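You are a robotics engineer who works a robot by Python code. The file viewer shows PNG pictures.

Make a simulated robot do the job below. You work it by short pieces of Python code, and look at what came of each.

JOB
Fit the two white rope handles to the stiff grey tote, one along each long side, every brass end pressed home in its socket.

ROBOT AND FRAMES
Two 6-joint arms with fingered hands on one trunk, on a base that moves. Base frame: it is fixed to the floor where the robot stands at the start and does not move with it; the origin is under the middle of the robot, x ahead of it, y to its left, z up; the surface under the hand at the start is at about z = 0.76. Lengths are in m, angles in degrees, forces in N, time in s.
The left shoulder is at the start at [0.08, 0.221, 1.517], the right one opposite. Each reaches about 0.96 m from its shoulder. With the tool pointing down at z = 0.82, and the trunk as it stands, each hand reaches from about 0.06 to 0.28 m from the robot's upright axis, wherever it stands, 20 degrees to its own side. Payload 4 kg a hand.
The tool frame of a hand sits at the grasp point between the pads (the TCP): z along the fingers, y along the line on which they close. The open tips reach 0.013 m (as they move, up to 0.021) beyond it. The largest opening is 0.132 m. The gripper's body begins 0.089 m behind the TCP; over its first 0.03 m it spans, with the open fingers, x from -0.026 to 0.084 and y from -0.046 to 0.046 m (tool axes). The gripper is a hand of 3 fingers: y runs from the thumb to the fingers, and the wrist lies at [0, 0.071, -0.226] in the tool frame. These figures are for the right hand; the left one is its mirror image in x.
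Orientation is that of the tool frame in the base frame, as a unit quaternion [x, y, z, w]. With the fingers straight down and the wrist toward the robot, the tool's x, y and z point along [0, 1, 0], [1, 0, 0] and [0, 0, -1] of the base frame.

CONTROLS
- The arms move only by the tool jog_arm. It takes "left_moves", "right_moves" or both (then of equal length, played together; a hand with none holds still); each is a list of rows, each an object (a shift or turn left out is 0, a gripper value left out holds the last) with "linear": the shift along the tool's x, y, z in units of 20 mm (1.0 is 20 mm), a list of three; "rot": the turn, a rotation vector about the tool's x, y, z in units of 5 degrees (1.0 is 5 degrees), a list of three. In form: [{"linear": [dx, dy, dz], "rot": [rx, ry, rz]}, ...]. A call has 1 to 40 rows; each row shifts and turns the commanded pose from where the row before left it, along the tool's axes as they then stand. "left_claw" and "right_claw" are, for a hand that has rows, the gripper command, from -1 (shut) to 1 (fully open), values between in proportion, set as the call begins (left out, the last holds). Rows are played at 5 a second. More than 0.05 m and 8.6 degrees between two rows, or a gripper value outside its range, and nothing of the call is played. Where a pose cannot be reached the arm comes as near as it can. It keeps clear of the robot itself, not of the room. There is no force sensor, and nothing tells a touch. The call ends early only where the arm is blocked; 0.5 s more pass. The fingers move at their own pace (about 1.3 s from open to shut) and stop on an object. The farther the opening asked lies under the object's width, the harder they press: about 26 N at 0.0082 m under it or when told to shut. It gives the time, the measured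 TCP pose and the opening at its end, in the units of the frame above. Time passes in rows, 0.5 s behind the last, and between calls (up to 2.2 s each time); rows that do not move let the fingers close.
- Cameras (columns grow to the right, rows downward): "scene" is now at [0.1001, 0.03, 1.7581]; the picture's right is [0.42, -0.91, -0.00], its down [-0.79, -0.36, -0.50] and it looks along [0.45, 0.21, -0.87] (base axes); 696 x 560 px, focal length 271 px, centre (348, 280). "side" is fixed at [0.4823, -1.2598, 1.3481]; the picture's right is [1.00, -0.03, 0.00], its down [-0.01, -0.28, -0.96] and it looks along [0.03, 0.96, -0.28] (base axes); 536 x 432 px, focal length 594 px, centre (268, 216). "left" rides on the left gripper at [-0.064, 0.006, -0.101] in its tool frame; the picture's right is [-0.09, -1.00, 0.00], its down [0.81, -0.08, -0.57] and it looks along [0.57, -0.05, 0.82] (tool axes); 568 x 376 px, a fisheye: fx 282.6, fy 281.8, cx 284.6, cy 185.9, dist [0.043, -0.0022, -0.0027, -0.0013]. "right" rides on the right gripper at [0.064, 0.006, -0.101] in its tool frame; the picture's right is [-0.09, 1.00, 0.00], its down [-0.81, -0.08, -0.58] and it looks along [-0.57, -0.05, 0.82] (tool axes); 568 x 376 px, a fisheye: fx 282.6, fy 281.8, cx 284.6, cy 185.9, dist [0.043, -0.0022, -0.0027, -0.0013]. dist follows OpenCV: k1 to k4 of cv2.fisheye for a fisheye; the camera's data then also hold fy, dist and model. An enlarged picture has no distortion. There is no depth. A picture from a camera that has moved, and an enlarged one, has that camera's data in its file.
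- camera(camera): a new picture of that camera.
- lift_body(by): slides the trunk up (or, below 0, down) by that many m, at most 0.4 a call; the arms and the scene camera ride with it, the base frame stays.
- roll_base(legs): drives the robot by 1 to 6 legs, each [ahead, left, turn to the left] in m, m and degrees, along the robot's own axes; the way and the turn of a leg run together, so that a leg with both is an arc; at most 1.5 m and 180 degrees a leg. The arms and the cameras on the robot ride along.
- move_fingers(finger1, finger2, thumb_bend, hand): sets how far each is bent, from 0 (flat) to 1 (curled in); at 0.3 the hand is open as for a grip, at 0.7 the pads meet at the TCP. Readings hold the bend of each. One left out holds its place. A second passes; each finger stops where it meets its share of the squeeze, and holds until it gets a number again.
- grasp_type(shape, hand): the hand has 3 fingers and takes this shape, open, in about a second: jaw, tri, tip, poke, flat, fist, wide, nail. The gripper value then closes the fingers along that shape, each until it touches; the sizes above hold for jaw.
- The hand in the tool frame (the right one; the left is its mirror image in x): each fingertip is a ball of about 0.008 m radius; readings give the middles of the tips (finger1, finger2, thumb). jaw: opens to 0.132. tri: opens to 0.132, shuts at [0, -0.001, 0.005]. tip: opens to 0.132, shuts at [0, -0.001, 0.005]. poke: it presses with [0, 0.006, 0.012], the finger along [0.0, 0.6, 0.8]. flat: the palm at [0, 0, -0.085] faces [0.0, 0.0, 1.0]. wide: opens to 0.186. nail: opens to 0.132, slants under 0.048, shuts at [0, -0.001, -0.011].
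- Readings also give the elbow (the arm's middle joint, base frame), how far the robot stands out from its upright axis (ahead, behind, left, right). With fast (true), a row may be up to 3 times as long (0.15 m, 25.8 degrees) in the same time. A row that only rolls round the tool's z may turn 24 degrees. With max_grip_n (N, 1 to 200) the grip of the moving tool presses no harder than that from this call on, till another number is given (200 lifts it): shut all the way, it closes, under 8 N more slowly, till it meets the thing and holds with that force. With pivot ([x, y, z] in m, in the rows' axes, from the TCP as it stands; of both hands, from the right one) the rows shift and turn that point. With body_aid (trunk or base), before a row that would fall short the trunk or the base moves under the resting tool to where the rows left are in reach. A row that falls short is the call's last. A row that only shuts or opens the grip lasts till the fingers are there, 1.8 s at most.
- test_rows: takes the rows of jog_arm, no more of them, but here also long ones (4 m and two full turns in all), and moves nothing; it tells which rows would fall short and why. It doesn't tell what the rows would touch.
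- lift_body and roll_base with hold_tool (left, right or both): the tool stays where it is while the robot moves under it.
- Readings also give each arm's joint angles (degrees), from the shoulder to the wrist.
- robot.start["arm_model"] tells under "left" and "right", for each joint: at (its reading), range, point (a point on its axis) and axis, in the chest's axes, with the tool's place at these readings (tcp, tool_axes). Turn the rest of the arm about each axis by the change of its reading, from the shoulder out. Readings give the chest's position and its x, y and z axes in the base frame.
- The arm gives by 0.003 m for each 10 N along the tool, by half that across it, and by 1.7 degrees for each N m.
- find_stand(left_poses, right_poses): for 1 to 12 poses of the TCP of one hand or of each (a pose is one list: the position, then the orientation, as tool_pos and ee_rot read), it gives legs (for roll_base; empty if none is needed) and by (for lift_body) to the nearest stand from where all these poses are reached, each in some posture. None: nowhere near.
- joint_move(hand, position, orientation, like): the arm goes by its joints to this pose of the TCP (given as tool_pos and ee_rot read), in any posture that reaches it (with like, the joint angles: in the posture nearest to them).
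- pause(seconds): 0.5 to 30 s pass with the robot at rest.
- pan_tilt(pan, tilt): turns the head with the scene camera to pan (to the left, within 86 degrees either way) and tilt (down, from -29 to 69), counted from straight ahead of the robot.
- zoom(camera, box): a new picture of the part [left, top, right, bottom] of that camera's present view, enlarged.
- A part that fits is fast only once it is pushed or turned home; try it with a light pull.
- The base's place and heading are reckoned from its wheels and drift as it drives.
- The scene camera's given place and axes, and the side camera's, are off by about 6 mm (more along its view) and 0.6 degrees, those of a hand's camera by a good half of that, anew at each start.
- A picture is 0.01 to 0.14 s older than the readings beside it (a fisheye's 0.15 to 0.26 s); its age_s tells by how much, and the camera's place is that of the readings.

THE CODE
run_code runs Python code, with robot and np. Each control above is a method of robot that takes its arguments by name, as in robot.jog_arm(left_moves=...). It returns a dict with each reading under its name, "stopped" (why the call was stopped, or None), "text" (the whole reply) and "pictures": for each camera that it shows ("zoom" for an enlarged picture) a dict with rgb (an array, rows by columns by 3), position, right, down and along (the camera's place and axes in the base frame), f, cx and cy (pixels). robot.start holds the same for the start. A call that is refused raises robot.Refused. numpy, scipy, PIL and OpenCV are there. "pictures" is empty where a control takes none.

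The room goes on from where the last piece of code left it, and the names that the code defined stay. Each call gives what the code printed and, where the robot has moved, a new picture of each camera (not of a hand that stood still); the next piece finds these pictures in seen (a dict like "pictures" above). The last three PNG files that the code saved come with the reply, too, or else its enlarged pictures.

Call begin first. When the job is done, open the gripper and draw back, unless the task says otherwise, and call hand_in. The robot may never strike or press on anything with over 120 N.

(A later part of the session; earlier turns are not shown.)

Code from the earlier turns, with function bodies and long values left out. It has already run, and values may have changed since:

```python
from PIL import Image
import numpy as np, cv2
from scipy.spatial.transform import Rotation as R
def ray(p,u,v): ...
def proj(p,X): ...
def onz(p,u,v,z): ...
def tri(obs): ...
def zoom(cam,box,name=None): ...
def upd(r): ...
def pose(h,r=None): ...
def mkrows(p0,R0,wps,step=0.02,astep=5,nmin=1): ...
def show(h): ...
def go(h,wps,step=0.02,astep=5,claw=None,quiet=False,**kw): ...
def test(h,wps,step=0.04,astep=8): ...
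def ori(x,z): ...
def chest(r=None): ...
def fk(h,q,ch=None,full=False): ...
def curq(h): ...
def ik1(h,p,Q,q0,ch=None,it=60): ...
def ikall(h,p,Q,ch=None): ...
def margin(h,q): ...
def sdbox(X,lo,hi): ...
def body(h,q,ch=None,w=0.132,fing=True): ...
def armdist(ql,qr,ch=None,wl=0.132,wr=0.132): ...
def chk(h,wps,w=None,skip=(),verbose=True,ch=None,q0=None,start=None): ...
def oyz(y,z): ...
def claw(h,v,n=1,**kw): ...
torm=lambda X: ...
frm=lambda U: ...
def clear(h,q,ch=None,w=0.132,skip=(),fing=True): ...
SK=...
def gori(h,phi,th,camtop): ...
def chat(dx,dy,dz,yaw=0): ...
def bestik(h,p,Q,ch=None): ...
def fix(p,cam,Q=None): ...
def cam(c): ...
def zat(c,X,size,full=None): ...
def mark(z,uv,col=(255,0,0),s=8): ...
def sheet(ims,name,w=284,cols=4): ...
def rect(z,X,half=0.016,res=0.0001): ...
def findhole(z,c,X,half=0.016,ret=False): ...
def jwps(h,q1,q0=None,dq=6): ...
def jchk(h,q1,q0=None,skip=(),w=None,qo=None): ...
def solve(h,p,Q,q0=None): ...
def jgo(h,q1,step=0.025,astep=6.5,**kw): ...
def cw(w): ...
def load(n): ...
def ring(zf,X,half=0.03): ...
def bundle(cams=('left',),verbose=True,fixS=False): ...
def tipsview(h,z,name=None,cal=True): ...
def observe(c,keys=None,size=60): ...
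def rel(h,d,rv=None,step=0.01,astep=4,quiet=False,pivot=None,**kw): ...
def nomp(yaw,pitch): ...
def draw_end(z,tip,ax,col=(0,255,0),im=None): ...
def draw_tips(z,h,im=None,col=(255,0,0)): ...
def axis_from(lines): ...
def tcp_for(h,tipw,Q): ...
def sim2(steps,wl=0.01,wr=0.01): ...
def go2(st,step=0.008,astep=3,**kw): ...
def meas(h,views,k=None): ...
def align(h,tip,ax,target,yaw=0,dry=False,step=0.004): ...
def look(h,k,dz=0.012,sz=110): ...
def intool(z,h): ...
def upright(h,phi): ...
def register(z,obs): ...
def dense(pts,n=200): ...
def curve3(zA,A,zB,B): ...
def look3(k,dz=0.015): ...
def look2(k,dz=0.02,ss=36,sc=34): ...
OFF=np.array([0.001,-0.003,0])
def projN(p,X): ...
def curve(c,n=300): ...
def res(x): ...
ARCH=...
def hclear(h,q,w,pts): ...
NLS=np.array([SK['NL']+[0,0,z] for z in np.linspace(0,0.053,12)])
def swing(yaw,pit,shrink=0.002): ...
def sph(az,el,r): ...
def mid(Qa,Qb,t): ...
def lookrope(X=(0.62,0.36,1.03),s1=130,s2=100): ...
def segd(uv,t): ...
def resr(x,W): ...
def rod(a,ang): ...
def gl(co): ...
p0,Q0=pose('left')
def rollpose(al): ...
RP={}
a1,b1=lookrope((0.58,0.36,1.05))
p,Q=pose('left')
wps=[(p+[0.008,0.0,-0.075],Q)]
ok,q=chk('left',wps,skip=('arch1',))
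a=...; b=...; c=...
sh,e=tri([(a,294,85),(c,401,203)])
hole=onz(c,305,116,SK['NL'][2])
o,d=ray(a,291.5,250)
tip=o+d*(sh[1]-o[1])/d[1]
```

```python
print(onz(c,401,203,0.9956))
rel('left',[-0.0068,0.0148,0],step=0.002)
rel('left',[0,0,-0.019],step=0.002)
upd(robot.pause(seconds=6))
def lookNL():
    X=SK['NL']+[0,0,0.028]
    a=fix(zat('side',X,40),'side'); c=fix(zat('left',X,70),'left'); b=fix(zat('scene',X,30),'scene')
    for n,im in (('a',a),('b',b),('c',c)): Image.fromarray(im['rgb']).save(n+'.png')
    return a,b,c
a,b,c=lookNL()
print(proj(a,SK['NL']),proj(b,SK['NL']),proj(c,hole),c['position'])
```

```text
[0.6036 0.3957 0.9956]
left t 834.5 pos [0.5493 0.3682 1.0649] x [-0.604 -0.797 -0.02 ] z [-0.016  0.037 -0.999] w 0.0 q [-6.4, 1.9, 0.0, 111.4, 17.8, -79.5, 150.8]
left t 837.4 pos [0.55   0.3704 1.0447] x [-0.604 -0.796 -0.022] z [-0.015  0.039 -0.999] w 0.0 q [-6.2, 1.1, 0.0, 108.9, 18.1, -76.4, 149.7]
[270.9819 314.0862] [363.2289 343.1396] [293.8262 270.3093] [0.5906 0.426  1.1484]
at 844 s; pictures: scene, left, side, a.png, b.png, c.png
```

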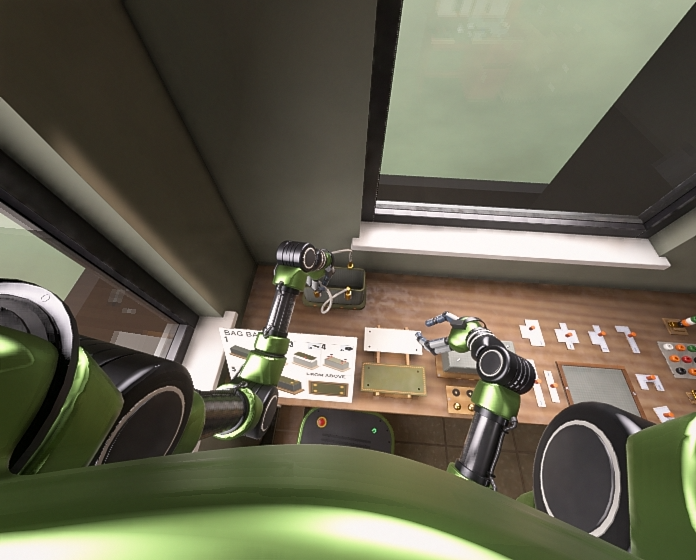

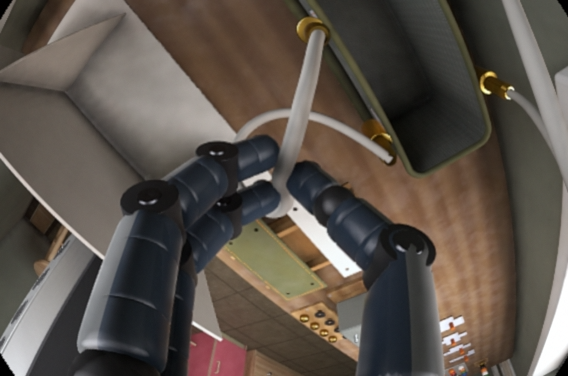

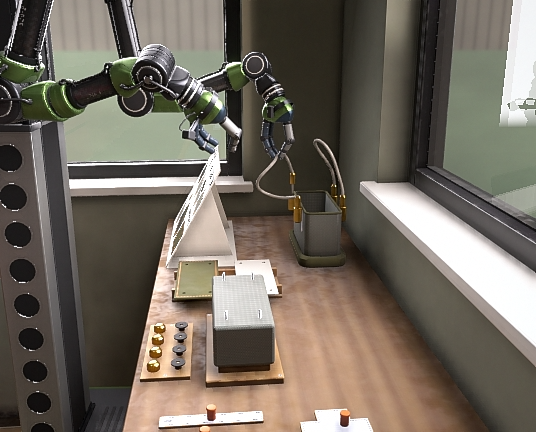

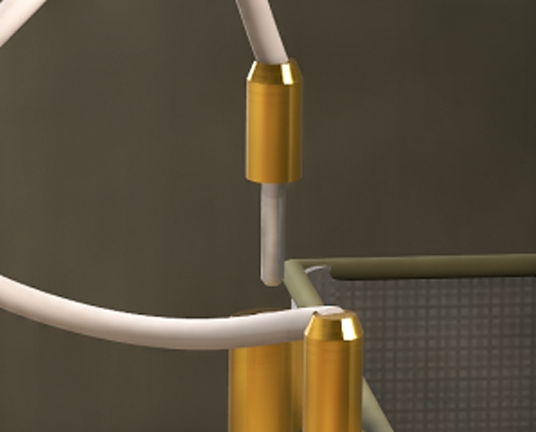

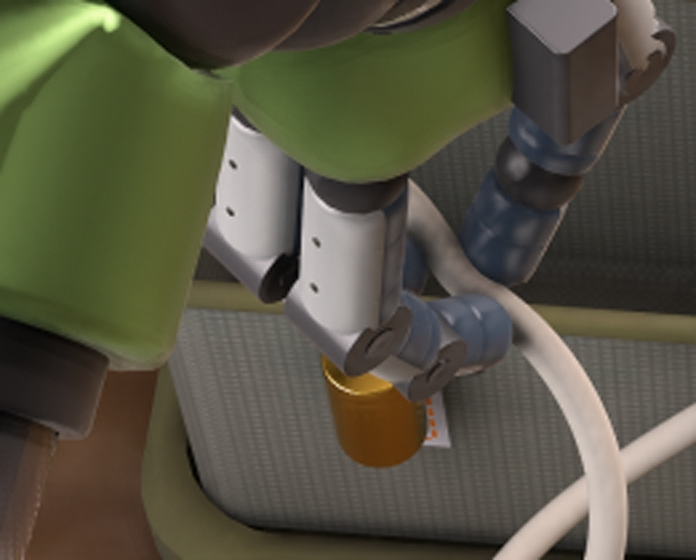

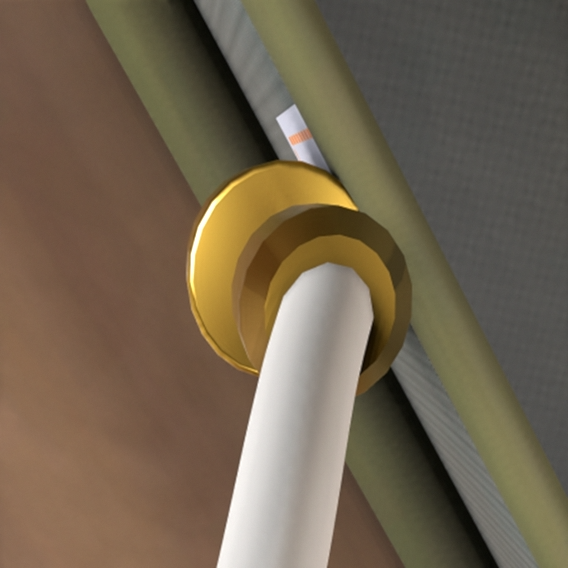

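```python
def cfit(P):
    P=np.array(P)[:,:2]; A_=np.c_[2*P,np.ones(len(P))]; s=np.linalg.lstsq(A_,(P**2).sum(1),rcond=None)[0]; return s[:2],np.sqrt(s[2]+s[:2]@s[:2])
o,d=ray(a,274.5,80); shz=(o+d*(0.4125-o[1])/d[1]); print('shoulder side',shz)
o,d=ray(a,272,286); tip=(o+d*(0.4125-o[1])/d[1]); print('tip side',tip)
o,d=ray(a,266.5,318); print('socket side',(o+d*(0.4125-o[1])/d[1]))
print('socket',cfit([onz(c,*p,0.9103) for p in [(277,160),(186,268),(205,200),(210,340),(255,373),(330,175),(357,208)]]))
print('shoulder',cfit([onz(c,*p,shz[2]) for p in [(325,204),(412,295),(238,290),(260,235),(385,230),(395,360),(250,360)]]))
ims=[]
for k in range(3):
    upd(robot.pause(seconds=0.7)); ims.append(zat('left',SK['NL']+[0,0,0.028],70)['rgb']); ims.append(zat('side',SK['NL']+[0,0,0.028],40)['rgb'])
sheet(ims[0::2]+ims[1::2],'s',450,3)
```

```text
shoulder side [0.5957 0.4125 0.9756]
tip side [0.5957 0.4125 0.9185]
socket side [0.5943 0.4125 0.9095]
socket (array([0.5962, 0.4117]), np.float64(0.01101472310755985))
shoulder (array([0.5968, 0.4109]), np.float64(0.0076921338958870706))
at 846 s; pictures: scene, side, s.png
```

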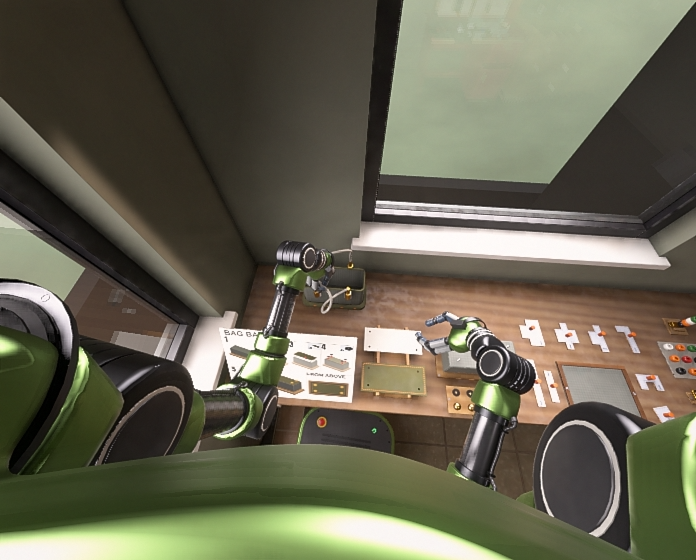

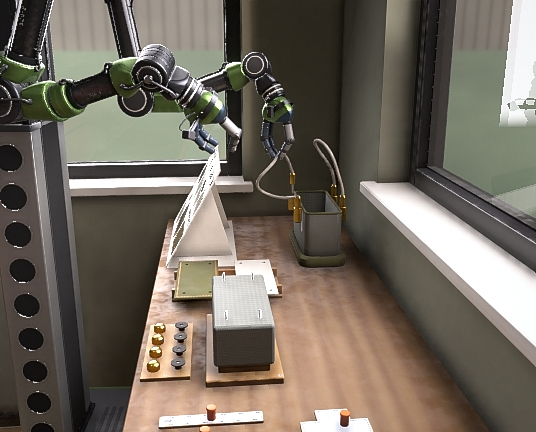

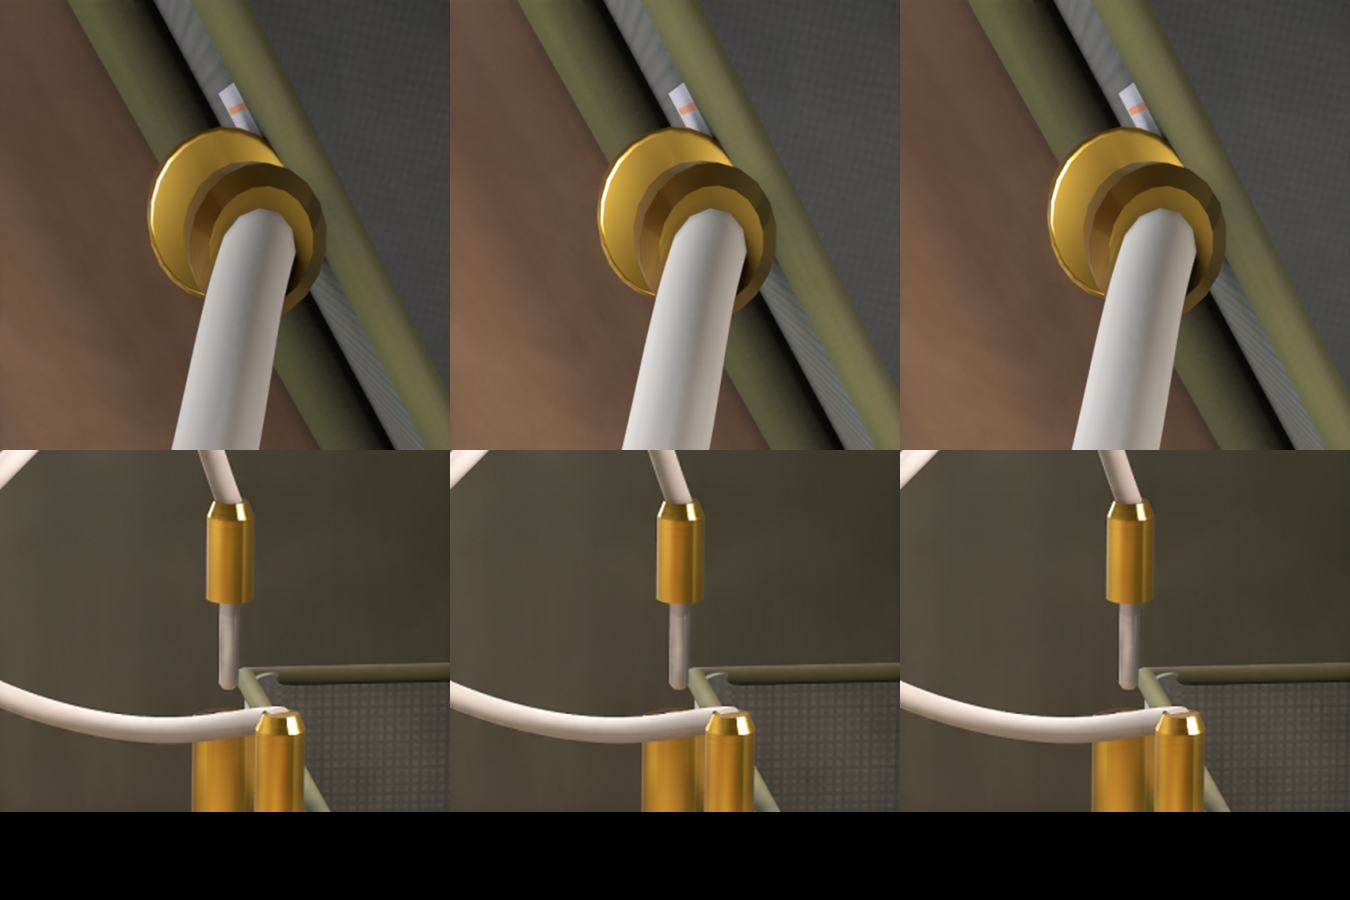

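```python
rel('left',[-0.001,0.0008,-0.004],step=0.001)
upd(robot.pause(seconds=2))
i1=zat('side',SK['NL']+[0,0,0.028],40)['rgb']
rel('left',[0,0,-0.010],step=0.001)
i2=zat('side',SK['NL']+[0,0,0.028],40)['rgb']; i3=zat('left',SK['NL']+[0,0,0.028],70)['rgb']
sheet([i1,i2,i3],'s',500,3)
```

```text
left t 847.0 pos [0.5488 0.3704 1.0413] x [-0.604 -0.796 -0.022] z [-0.015  0.039 -0.999] w 0.0 q [-6.2, 0.9, 0.0, 108.5, 18.1, -75.9, 149.5]
left t 851.4 pos [0.549  0.3706 1.0324] x [-0.604 -0.796 -0.022] z [-0.015  0.039 -0.999] w 0.0 q [-6.2, 0.5, 0.0, 107.3, 18.3, -74.3, 148.9]
at 851 s; pictures: scene, left, side, s.png
```

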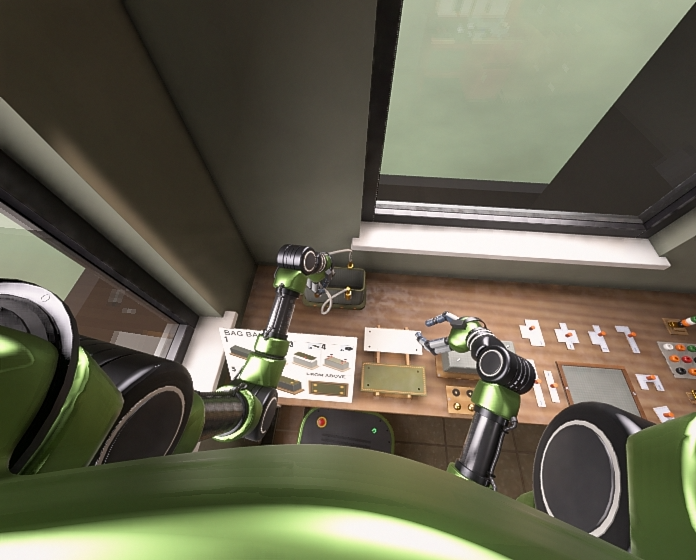

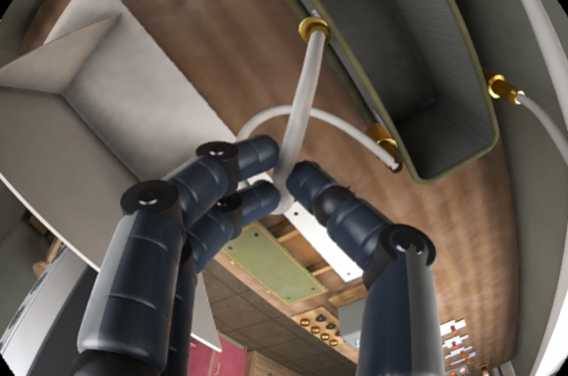

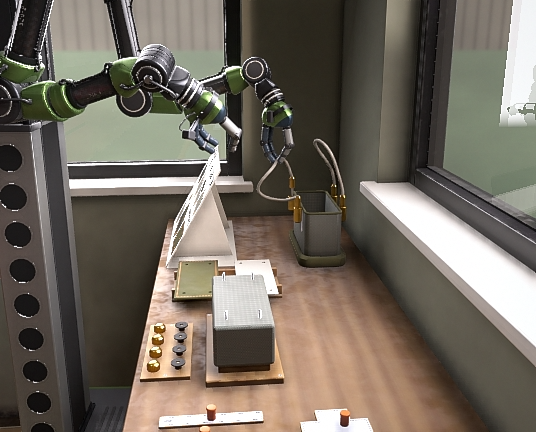

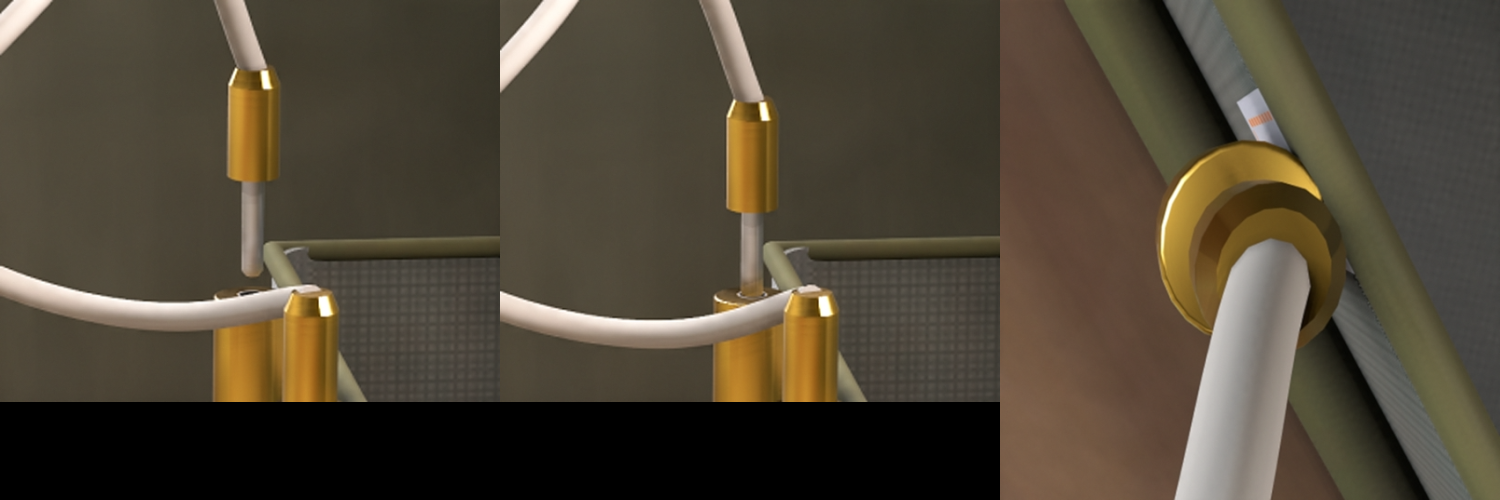

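```python
rel('left',[0,0,-0.006],step=0.001)
i1=zat('side',SK['NL']+[0,0,0.028],40)['rgb']
rel('left',[0,0,-0.006],step=0.001)
i2=zat('side',SK['NL']+[0,0,0.028],40)['rgb']; i3=zat('side',np.array([0.56,0.37,0.98]),90)['rgb']
sheet([i1,i2,i3],'s',500,3)
```

```text
left t 852.9 pos [0.5503 0.3696 1.0258] x [-0.604 -0.796 -0.022] z [-0.015  0.039 -0.999] w 0.0 q [-6.1, 0.4, 0.0, 106.5, 18.4, -73.4, 148.6]
left t 854.9 pos [0.5496 0.3708 1.0197] x [-0.604 -0.796 -0.022] z [-0.015  0.039 -0.999] w 0.0 q [-6.0, 0.2, 0.0, 105.6, 18.5, -72.5, 148.1]
at 855 s; pictures: scene, left, side, s.png
```

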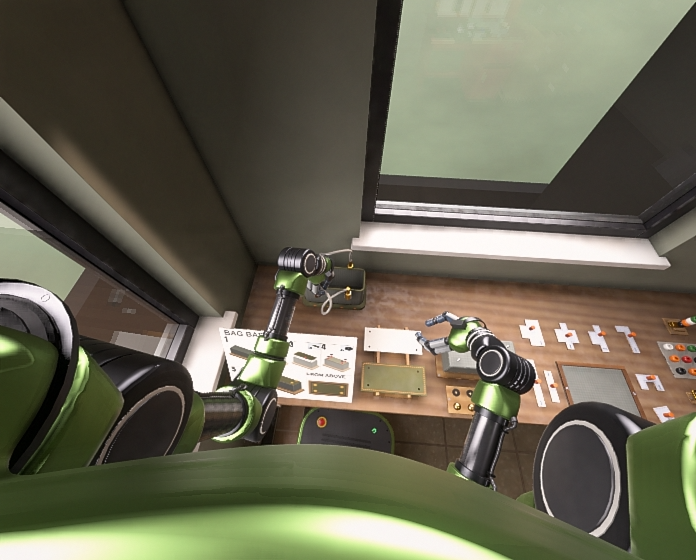

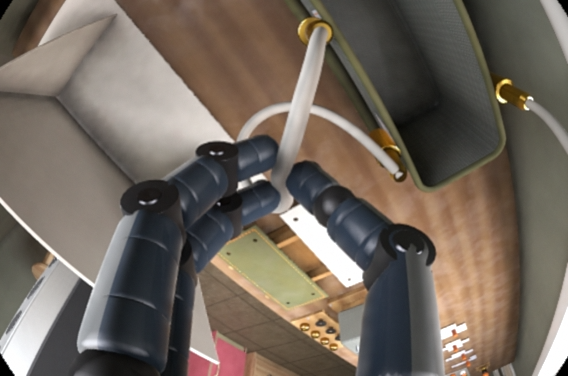

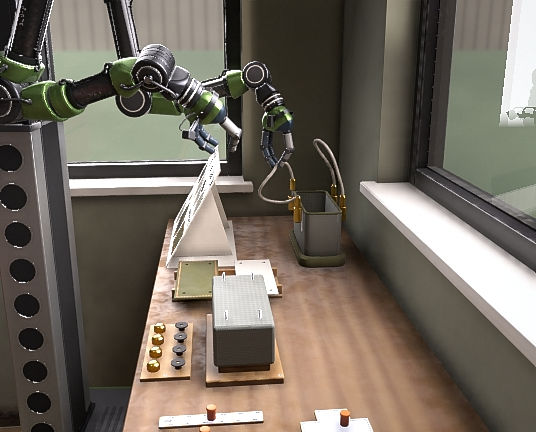

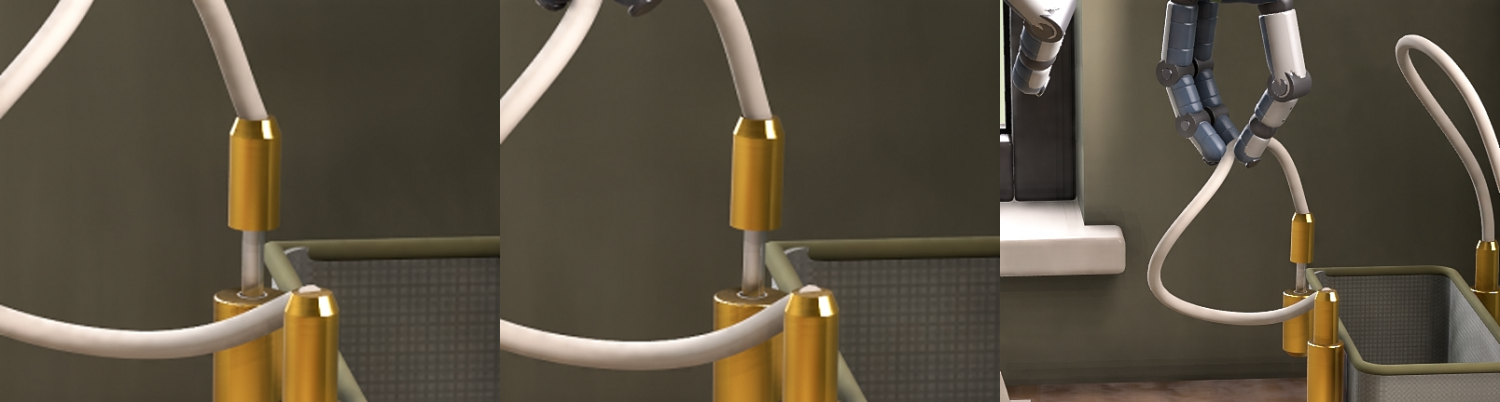

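```python
p,Qc=pose('left')
def yp(yaw,pit):
    D=R.from_euler('z',yaw,degrees=True); y=(D*Qc).apply([0,1,0]); Qn=R.from_rotvec(np.radians(pit)*y)*D*Qc
    if Qn.apply([1,0,0])[2]>(D*Qc).apply([1,0,0])[2]: Qn=R.from_rotvec(-np.radians(pit)*y)*D*Qc
    return Qn
wps=[(sph(-150,30,0.084),yp(-12,7)),(sph(-162,16,0.084),yp(-25,15)),(sph(-172,2,0.084),yp(-37,23))]
q=None;st=None;allok=True
for wp in wps:
    ok,q=chk('left',[wp],skip=('arch1',),q0=q,start=st); st=wp; allok&=ok; print('   ',ok,hclear('left',q,0.006,ARCH),hclear('left',q,0.006,NLS))
if allok: go('left',wps,step=0.004,astep=2.5); _=lookrope((0.55,0.36,0.94),110,80)
```

```text
[0.5336 0.3741 1.0048] q [ -7.  -4. 108.  20. -70. 134.] margin 28.4 err 0.0 jump 5 (0.1, 'tip', 'tote') (0.263, 'palm', 'tip')
    True (0.071, 'cam') (0.067, 'tip')
[0.5198 0.3855 0.986 ] q [ -6. -10. 109.  25. -67. 114.] margin 38.0 err 0.0 jump 5 (0.083, 'fing', 'sign') (0.258, 'palm', 'tip')
    True (0.086, 'cam') (0.066, 'tip')
[0.5135 0.3988 0.9658] q [ -2. -15. 108.  33. -63.  92.] margin 38.2 err 0.0 jump 8 (0.055, 'palm', 'sign') (0.25, 'elbow', 'elbow')
    True (0.102, 'cam') (0.065, 'tip')
left t 859.4 pos [0.5134 0.3998 0.9662] x [-0.882 -0.232 -0.411] z [ 0.388  0.138 -0.911] w 0.0 q [-1.8, -14.3, 0.0, 107.5, 33.7, -63.4, 91.0]
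at 859 s; pictures: scene, left, side, a.png, b.png
```

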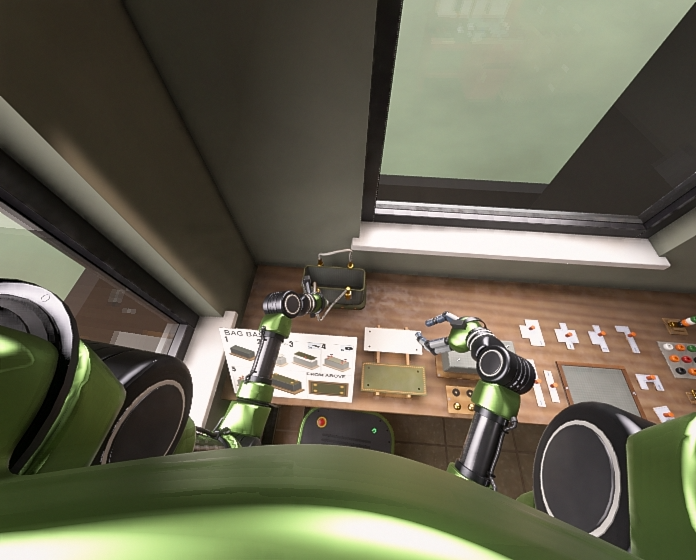

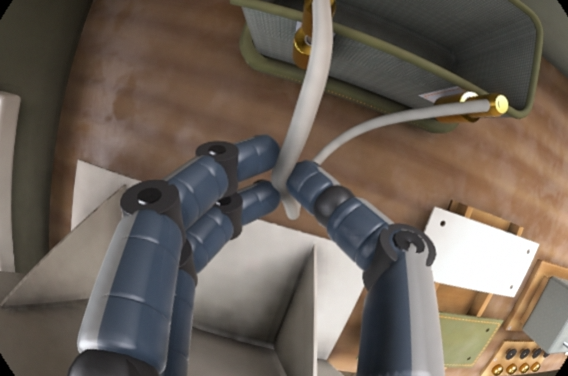

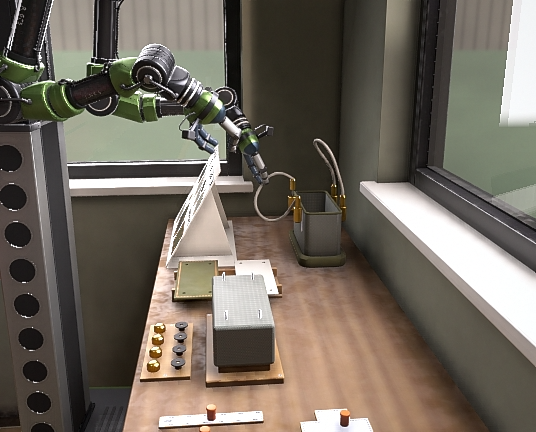

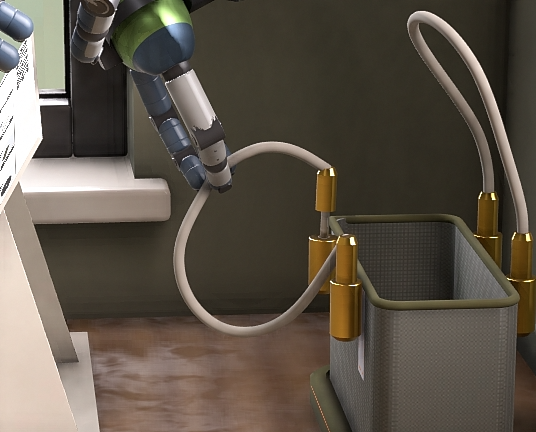

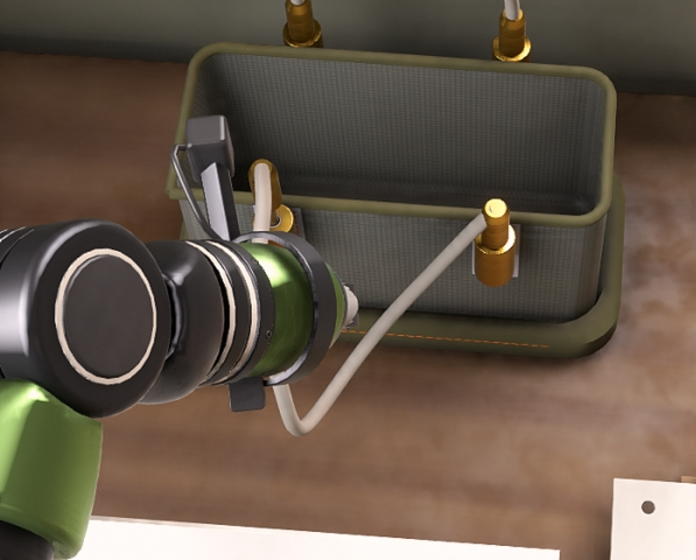

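```python
claw('left',cw(0.008),n=4,max_grip_n=200)
claw('left',cw(0.028),n=4)
upd(robot.pause(seconds=2))
_=lookrope((0.57,0.36,0.90),110,80)
```

```text
left w 0.009 bend [0.68, 0.68, 0.67] tips [[-0.0118, 0.0125, 0.0056], [0.0119, 0.0126, 0.0049], [-0.0001, -0.0131, 0.0048]]
left w 0.0285 bend [0.62, 0.62, 0.62] tips [[-0.0123, 0.0215, 0.0061], [0.0129, 0.0226, 0.0048], [0.0004, -0.0232, 0.0043]]
at 865 s; pictures: scene, left, side, a.png, b.png
```

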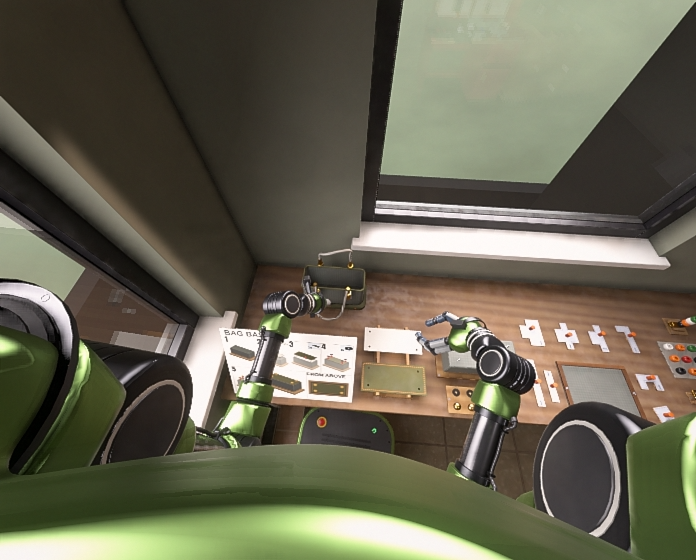

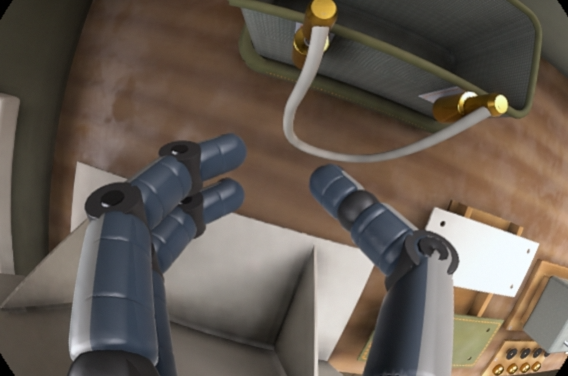

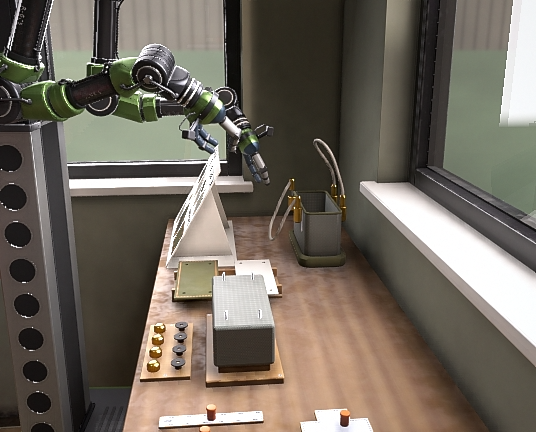

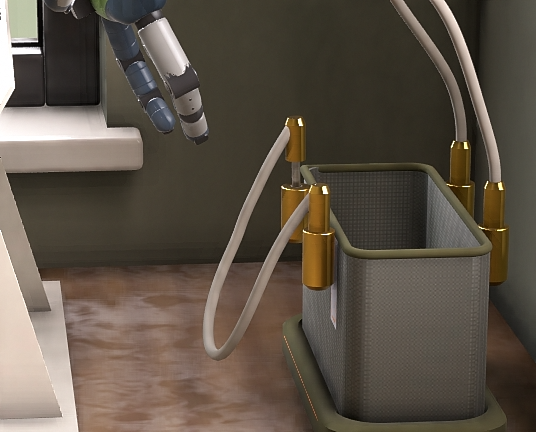

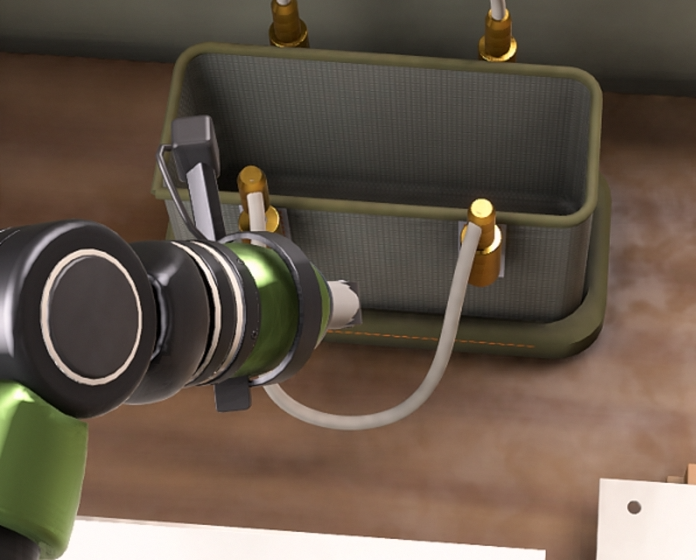

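```python
p,Qc=pose('left')
PHI=8
Qg=gori('left',PHI,50,0); G=SK['NL']+[0,0,0.040]+OFF; TG=G-Qg.apply([0,-0.0003,0.0042]); zg=Qg.apply([0,0,1]); fg=np.array([np.cos(np.radians(PHI)),np.sin(np.radians(PHI)),0])
up=np.array([0.535,0.40,1.05])
ok,q1=chk('left',[(up,Qc)],skip=('arch1',))
q2=solve('left',up,Qg,np.array([-18,-5,100,-53,-72,-46.]))
print(q1.round(0),q2.round(0))
print(jchk('left',q2,q0=q1,skip=('arch1',)))
for tt in np.linspace(0,1,7):
    qq=q1+(q2-q1)*tt; print(fk('left',qq)[0].round(3),hclear('left',qq,0.03,ARCH),hclear('left',qq,0.03,NLS),clear('left',qq,None,0.03,('arch1',)))
```

```text
[0.535 0.4   1.05 ] q [ -1. -10. 118.  31. -76.  99.] margin 29.1 err 0.0 jump 3 (0.069, 'palm', 'sign') (0.251, 'elbow', 'elbow')
[ -1. -10. 118.  31. -76.  99.] [-26. -10. 112. -54. -94. -49.]
((0.045, 'cam', 'sign'), (0.18, 'wrist', 'tip'), 77)
[0.531 0.4   1.053] (0.11, 'tip') (0.095, 'tip') (0.117, 'fing', 'sign')
[0.554 0.426 1.058] (0.084, 'tip') (0.078, 'tip') (0.114, 'palm', 'sign')
[0.573 0.429 1.071] (0.062, 'tip') (0.079, 'tip') (0.102, 'palm', 'sign')
[0.582 0.414 1.078] (0.048, 'tip') (0.082, 'tip') (0.095, 'palm', 'sign')
[0.577 0.397 1.074] (0.052, 'tip') (0.082, 'tip') (0.088, 'cam', 'sign')
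[0.559 0.39  1.062] (0.069, 'tip') (0.082, 'tip') (0.056, 'cam', 'sign')
[0.531 0.4   1.053] (0.101, 'tip') (0.095, 'tip') (0.046, 'cam', 'sign')
at 865 s; pictures: none, as the robot has not moved
```

```python
go('left',[(up,Qc)],step=0.015)
jgo('left',q2)
claw('left',cw(0.036),n=3)
wps=[(TG-0.06*zg+[0,0,0.01],Qg),(TG-0.03*zg,Qg)]
ok,q=chk('left',wps+[(TG,Qg),(TG-[0,0,0.021],Qg)],skip=('arch1',)); print(ok)
if ok:
    go('left',wps,step=0.01)
    X=SK['NL']+[0,0,0.04]
    a=fix(zat('side',X,44),'side'); c=fix(zoom('left',[190,40,390,240]),'left'); b=fix(zat('scene',X,34),'scene')
    for n,im in (('a',a),('b',b),('c',c)): Image.fromarray(draw_tips(im,'left')).save(n+'.png')
```

```text
left t 866.6 pos [0.5334 0.3982 1.0506] x [-0.882 -0.236 -0.409] z [ 0.386  0.139 -0.912] w 0.0285 q [-1.8, -10.2, 0.0, 118.0, 30.8, -75.8, 99.4]
left t 877.6 pos [0.5349 0.4013 1.0489] x [0.761 0.104 0.641] z [ 0.635  0.087 -0.768] w 0.0285 q [-25.3, -10.3, 0.0, 112.0, -53.9, -93.4, -49.4]
left w 0.036 bend [0.59, 0.59, 0.59] tips [[-0.0121, 0.0264, 0.0051], [0.0124, 0.0255, 0.0049], [0.0001, -0.0267, 0.004]]
[0.5558 0.4044 1.0095] q [-23.  -8. 103. -54. -88. -45.] margin 23.2 err 0.0 jump 3 (0.03, 'cam', 'sign') (0.174, 'wrist', 'tip')
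[0.5749 0.4071 0.9765] q [-22.  -5.  95. -54. -84. -42.] margin 28.9 err 0.0 jump 4 (0.034, 'cam', 'sign') (0.174, 'wrist', 'tip')
[0.594  0.4098 0.9536] q [-20.  -2.  88. -54. -80. -40.] margin 33.0 err 0.0 jump 4 (0.023, 'tip', 'tote') (0.178, 'wrist', 'tip')
[0.594  0.4098 0.9326] q [-20.  -1.  84. -55. -78. -37.] margin 35.8 err 0.0 jump 2 (0.007, 'tip', 'tote') (0.182, 'wrist', 'tip')
True
left t 880.9 pos [0.5756 0.4069 0.9769] x [0.761 0.11  0.639] z [ 0.633  0.089 -0.769] w 0.036 q [-21.6, -5.0, 0.0, 94.9, -53.6, -83.9, -41.9]
at 881 s; pictures: scene, left, side, a.png, b.png, c.png
```

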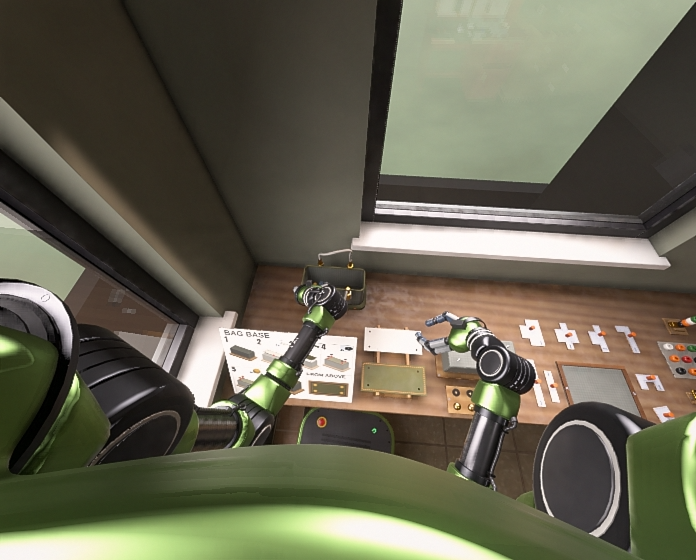

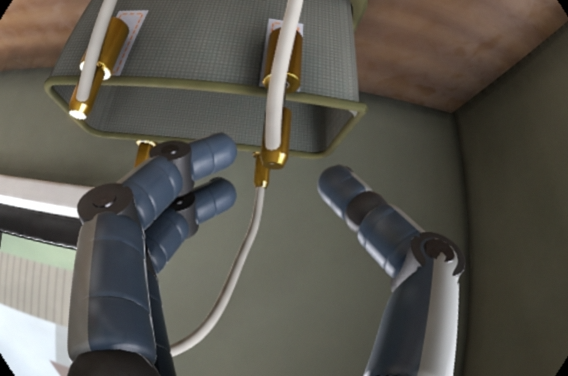

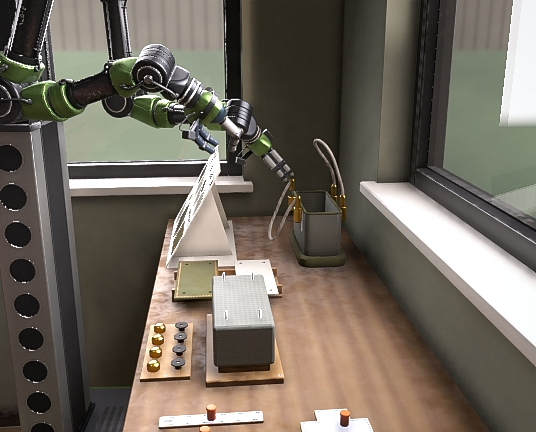

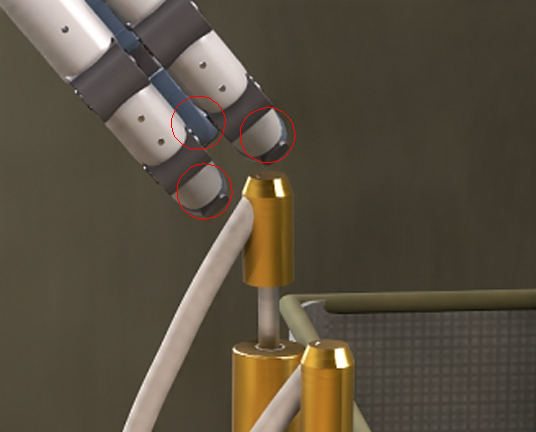

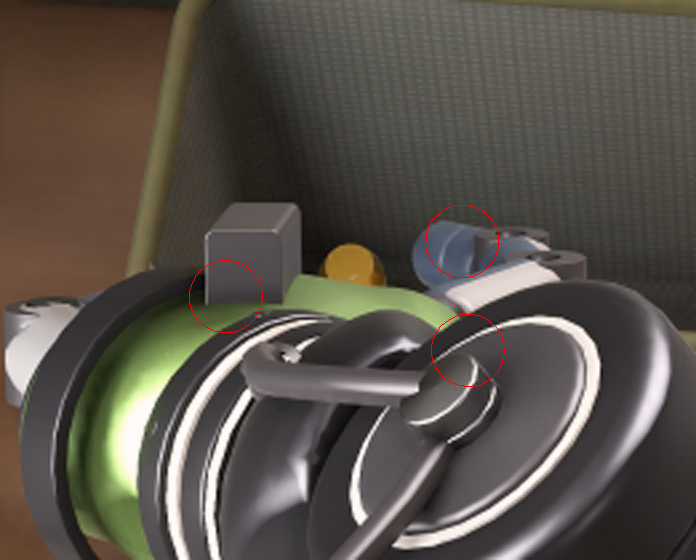

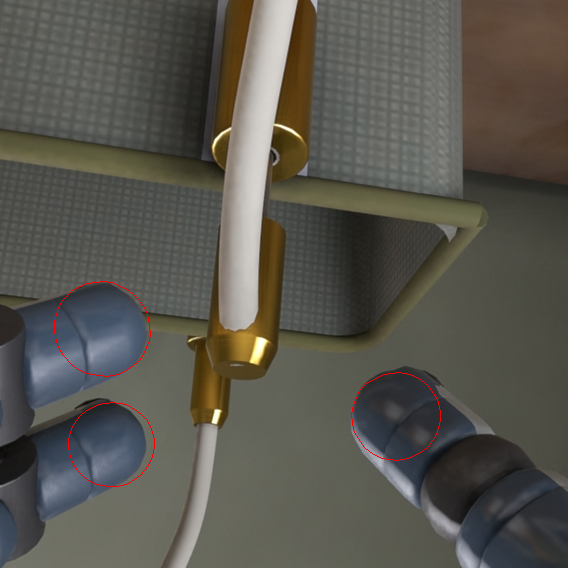

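```python
top,e=tri([(a,268,177),(c,237,366)]); hl,e2=tri([(a,268,347),(c,261,157)]); print(top,e,hl,e2)
p,Q=pose('left'); axs_=(top-hl)/np.linalg.norm(top-hl); Gm=top-0.0125*axs_
d=Gm-(p+Q.apply([0,-0.0003,0.0042])); print(d, 'nominal',TG-p)
d=0.5*(d+TG-p)
rel('left',d,step=0.005)
a=fix(zat('side',X,40),'side'); c=fix(zoom('left',[190,60,390,260]),'left')
for n,im in (('a',a),('c',c)): Image.fromarray(draw_tips(im,'left')).save(n+'.png')
```

```text
[0.5935 0.4067 0.9624] [0.0009, 0.0009] [0.5943 0.4083 0.9108] [0.0002, 0.0002]
[ 0.0155 -0.0005 -0.0238] nominal [ 0.0184  0.0029 -0.0233]
left t 882.6 pos [0.5943 0.4071 0.9542] x [0.761 0.11  0.639] z [ 0.633  0.089 -0.769] w 0.036 q [-20.5, -1.9, 0.0, 87.7, -54.0, -80.6, -39.2]
at 883 s; pictures: scene, left, side, a.png, c.png
```

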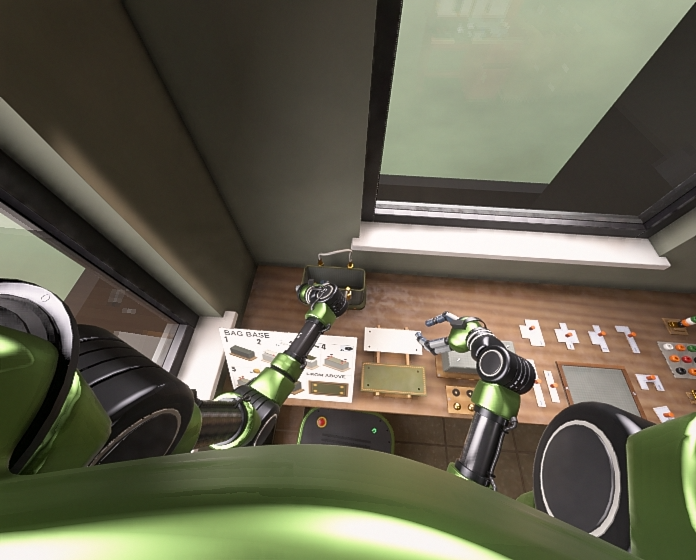

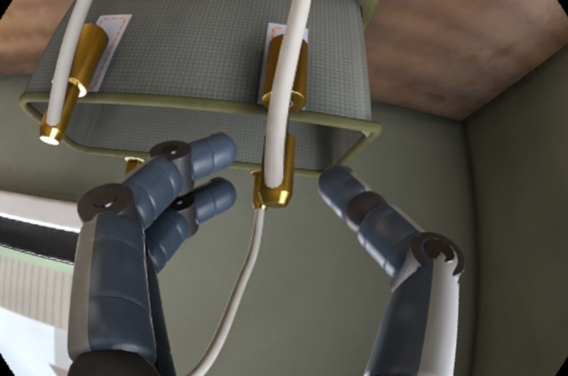

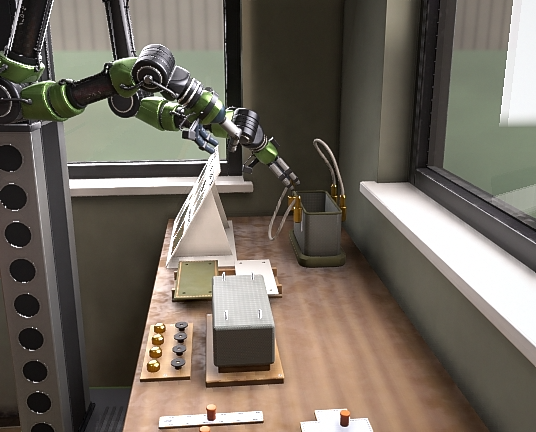

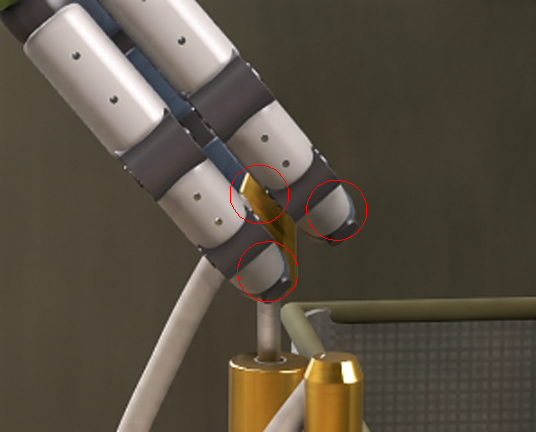

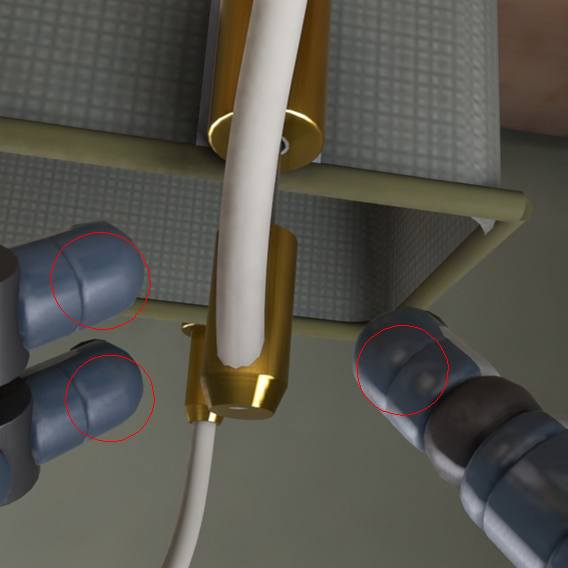

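```python
rel('left',[-0.0022,-0.0003,0],step=0.002)
claw('left',-1,n=3,max_grip_n=6)
a=fix(zat('side',X,40),'side'); c=fix(zoom('left',[190,60,390,260]),'left')
for n,im in (('a',a),('c',c)): Image.fromarray(im['rgb']).save(n+'.png')
```

```text
left t 883.3 pos [0.5898 0.4074 0.9531] x [0.762 0.11  0.638] z [ 0.632  0.089 -0.77 ] w 0.036 q [-20.6, -2.3, 0.0, 88.1, -54.0, -80.7, -39.1]
left w 0.0074 bend [0.69, 0.66, 0.68] tips [[-0.012, 0.0097, 0.0043], [0.0125, 0.0155, 0.0046], [0.0001, -0.0115, 0.0035]]
at 886 s; pictures: scene, left, side, a.png, c.png
```

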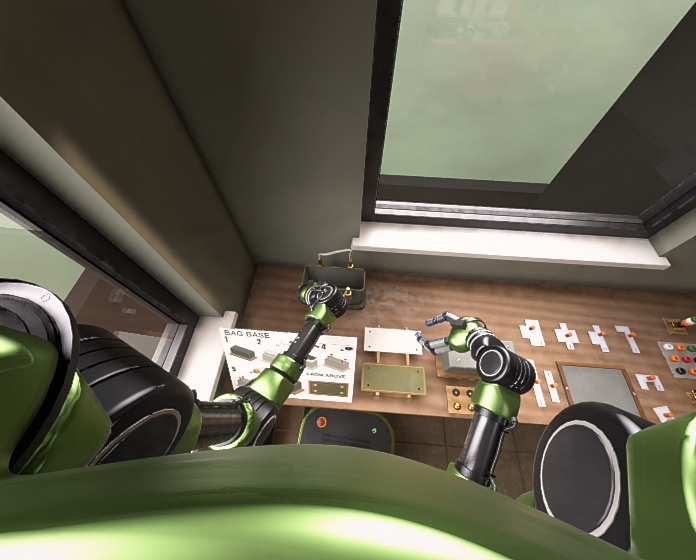

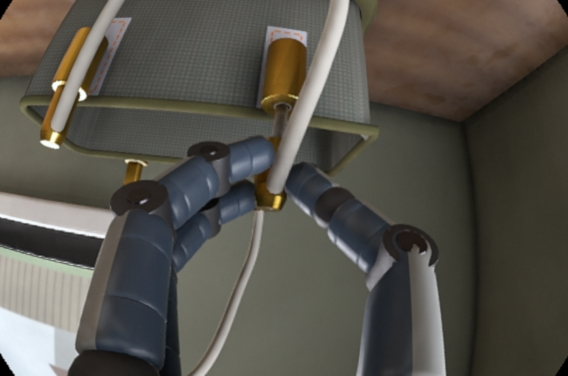

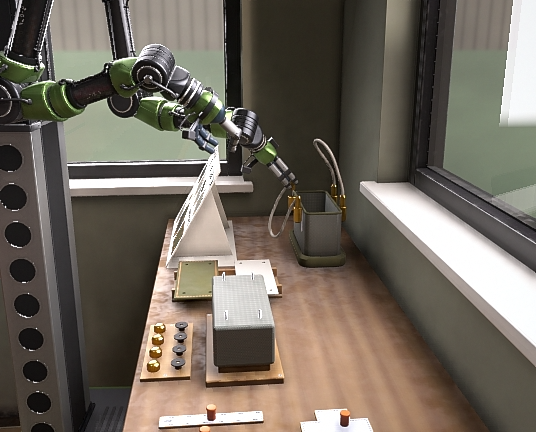

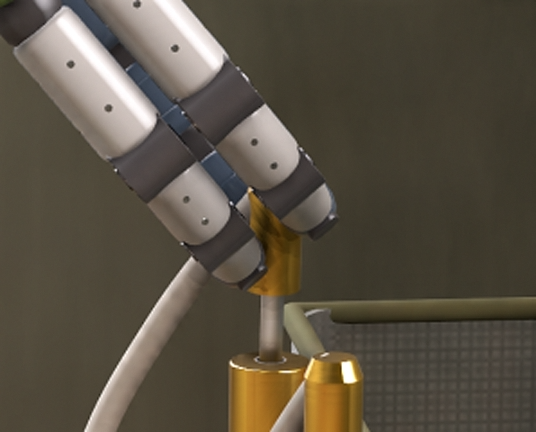

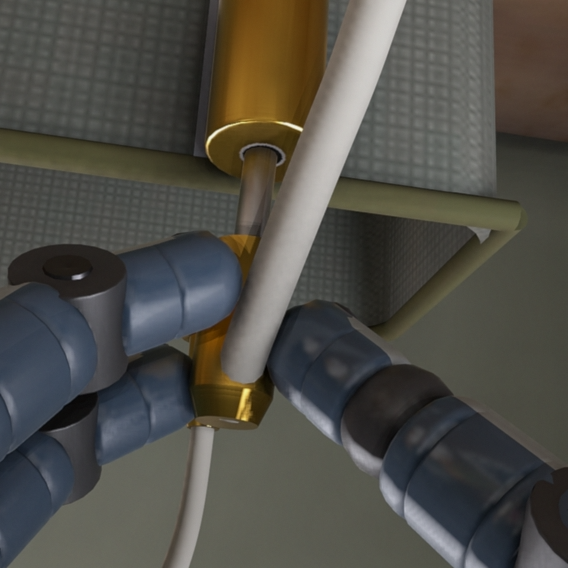

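```python
claw('left',cw(0.022),n=3,max_grip_n=200)
rel('left',[0.0012,0.001,0],step=0.002)
claw('left',-1,n=3,max_grip_n=6)
claw('left',-1,n=2,max_grip_n=14)
a=fix(zat('side',X,40),'side'); c=fix(zoom('left',[190,60,390,260]),'left')
for n,im in (('a',a),('c',c)): Image.fromarray(im['rgb']).save(n+'.png')
```

```text
left w 0.0234 bend [0.64, 0.63, 0.63] tips [[-0.0113, 0.0193, 0.0047], [0.0121, 0.0184, 0.0052], [0.0004, -0.0207, 0.0043]]
left t 887.5 pos [0.5921 0.4082 0.9535] x [0.762 0.11  0.638] z [ 0.632  0.089 -0.77 ] w 0.0234 q [-20.5, -2.3, 0.0, 88.1, -54.0, -80.6, -39.3]
left w 0.0095 bend [0.69, 0.68, 0.66] tips [[-0.0124, 0.0103, 0.0051], [0.0116, 0.0115, 0.0061], [0.0006, -0.0138, 0.0039]]
left w 0.01 bend [0.69, 0.68, 0.66] tips [[-0.0124, 0.0103, 0.0051], [0.0124, 0.0114, 0.0048], [0.0009, -0.0127, 0.0029]]
at 890 s; pictures: scene, side, a.png, c.png
```

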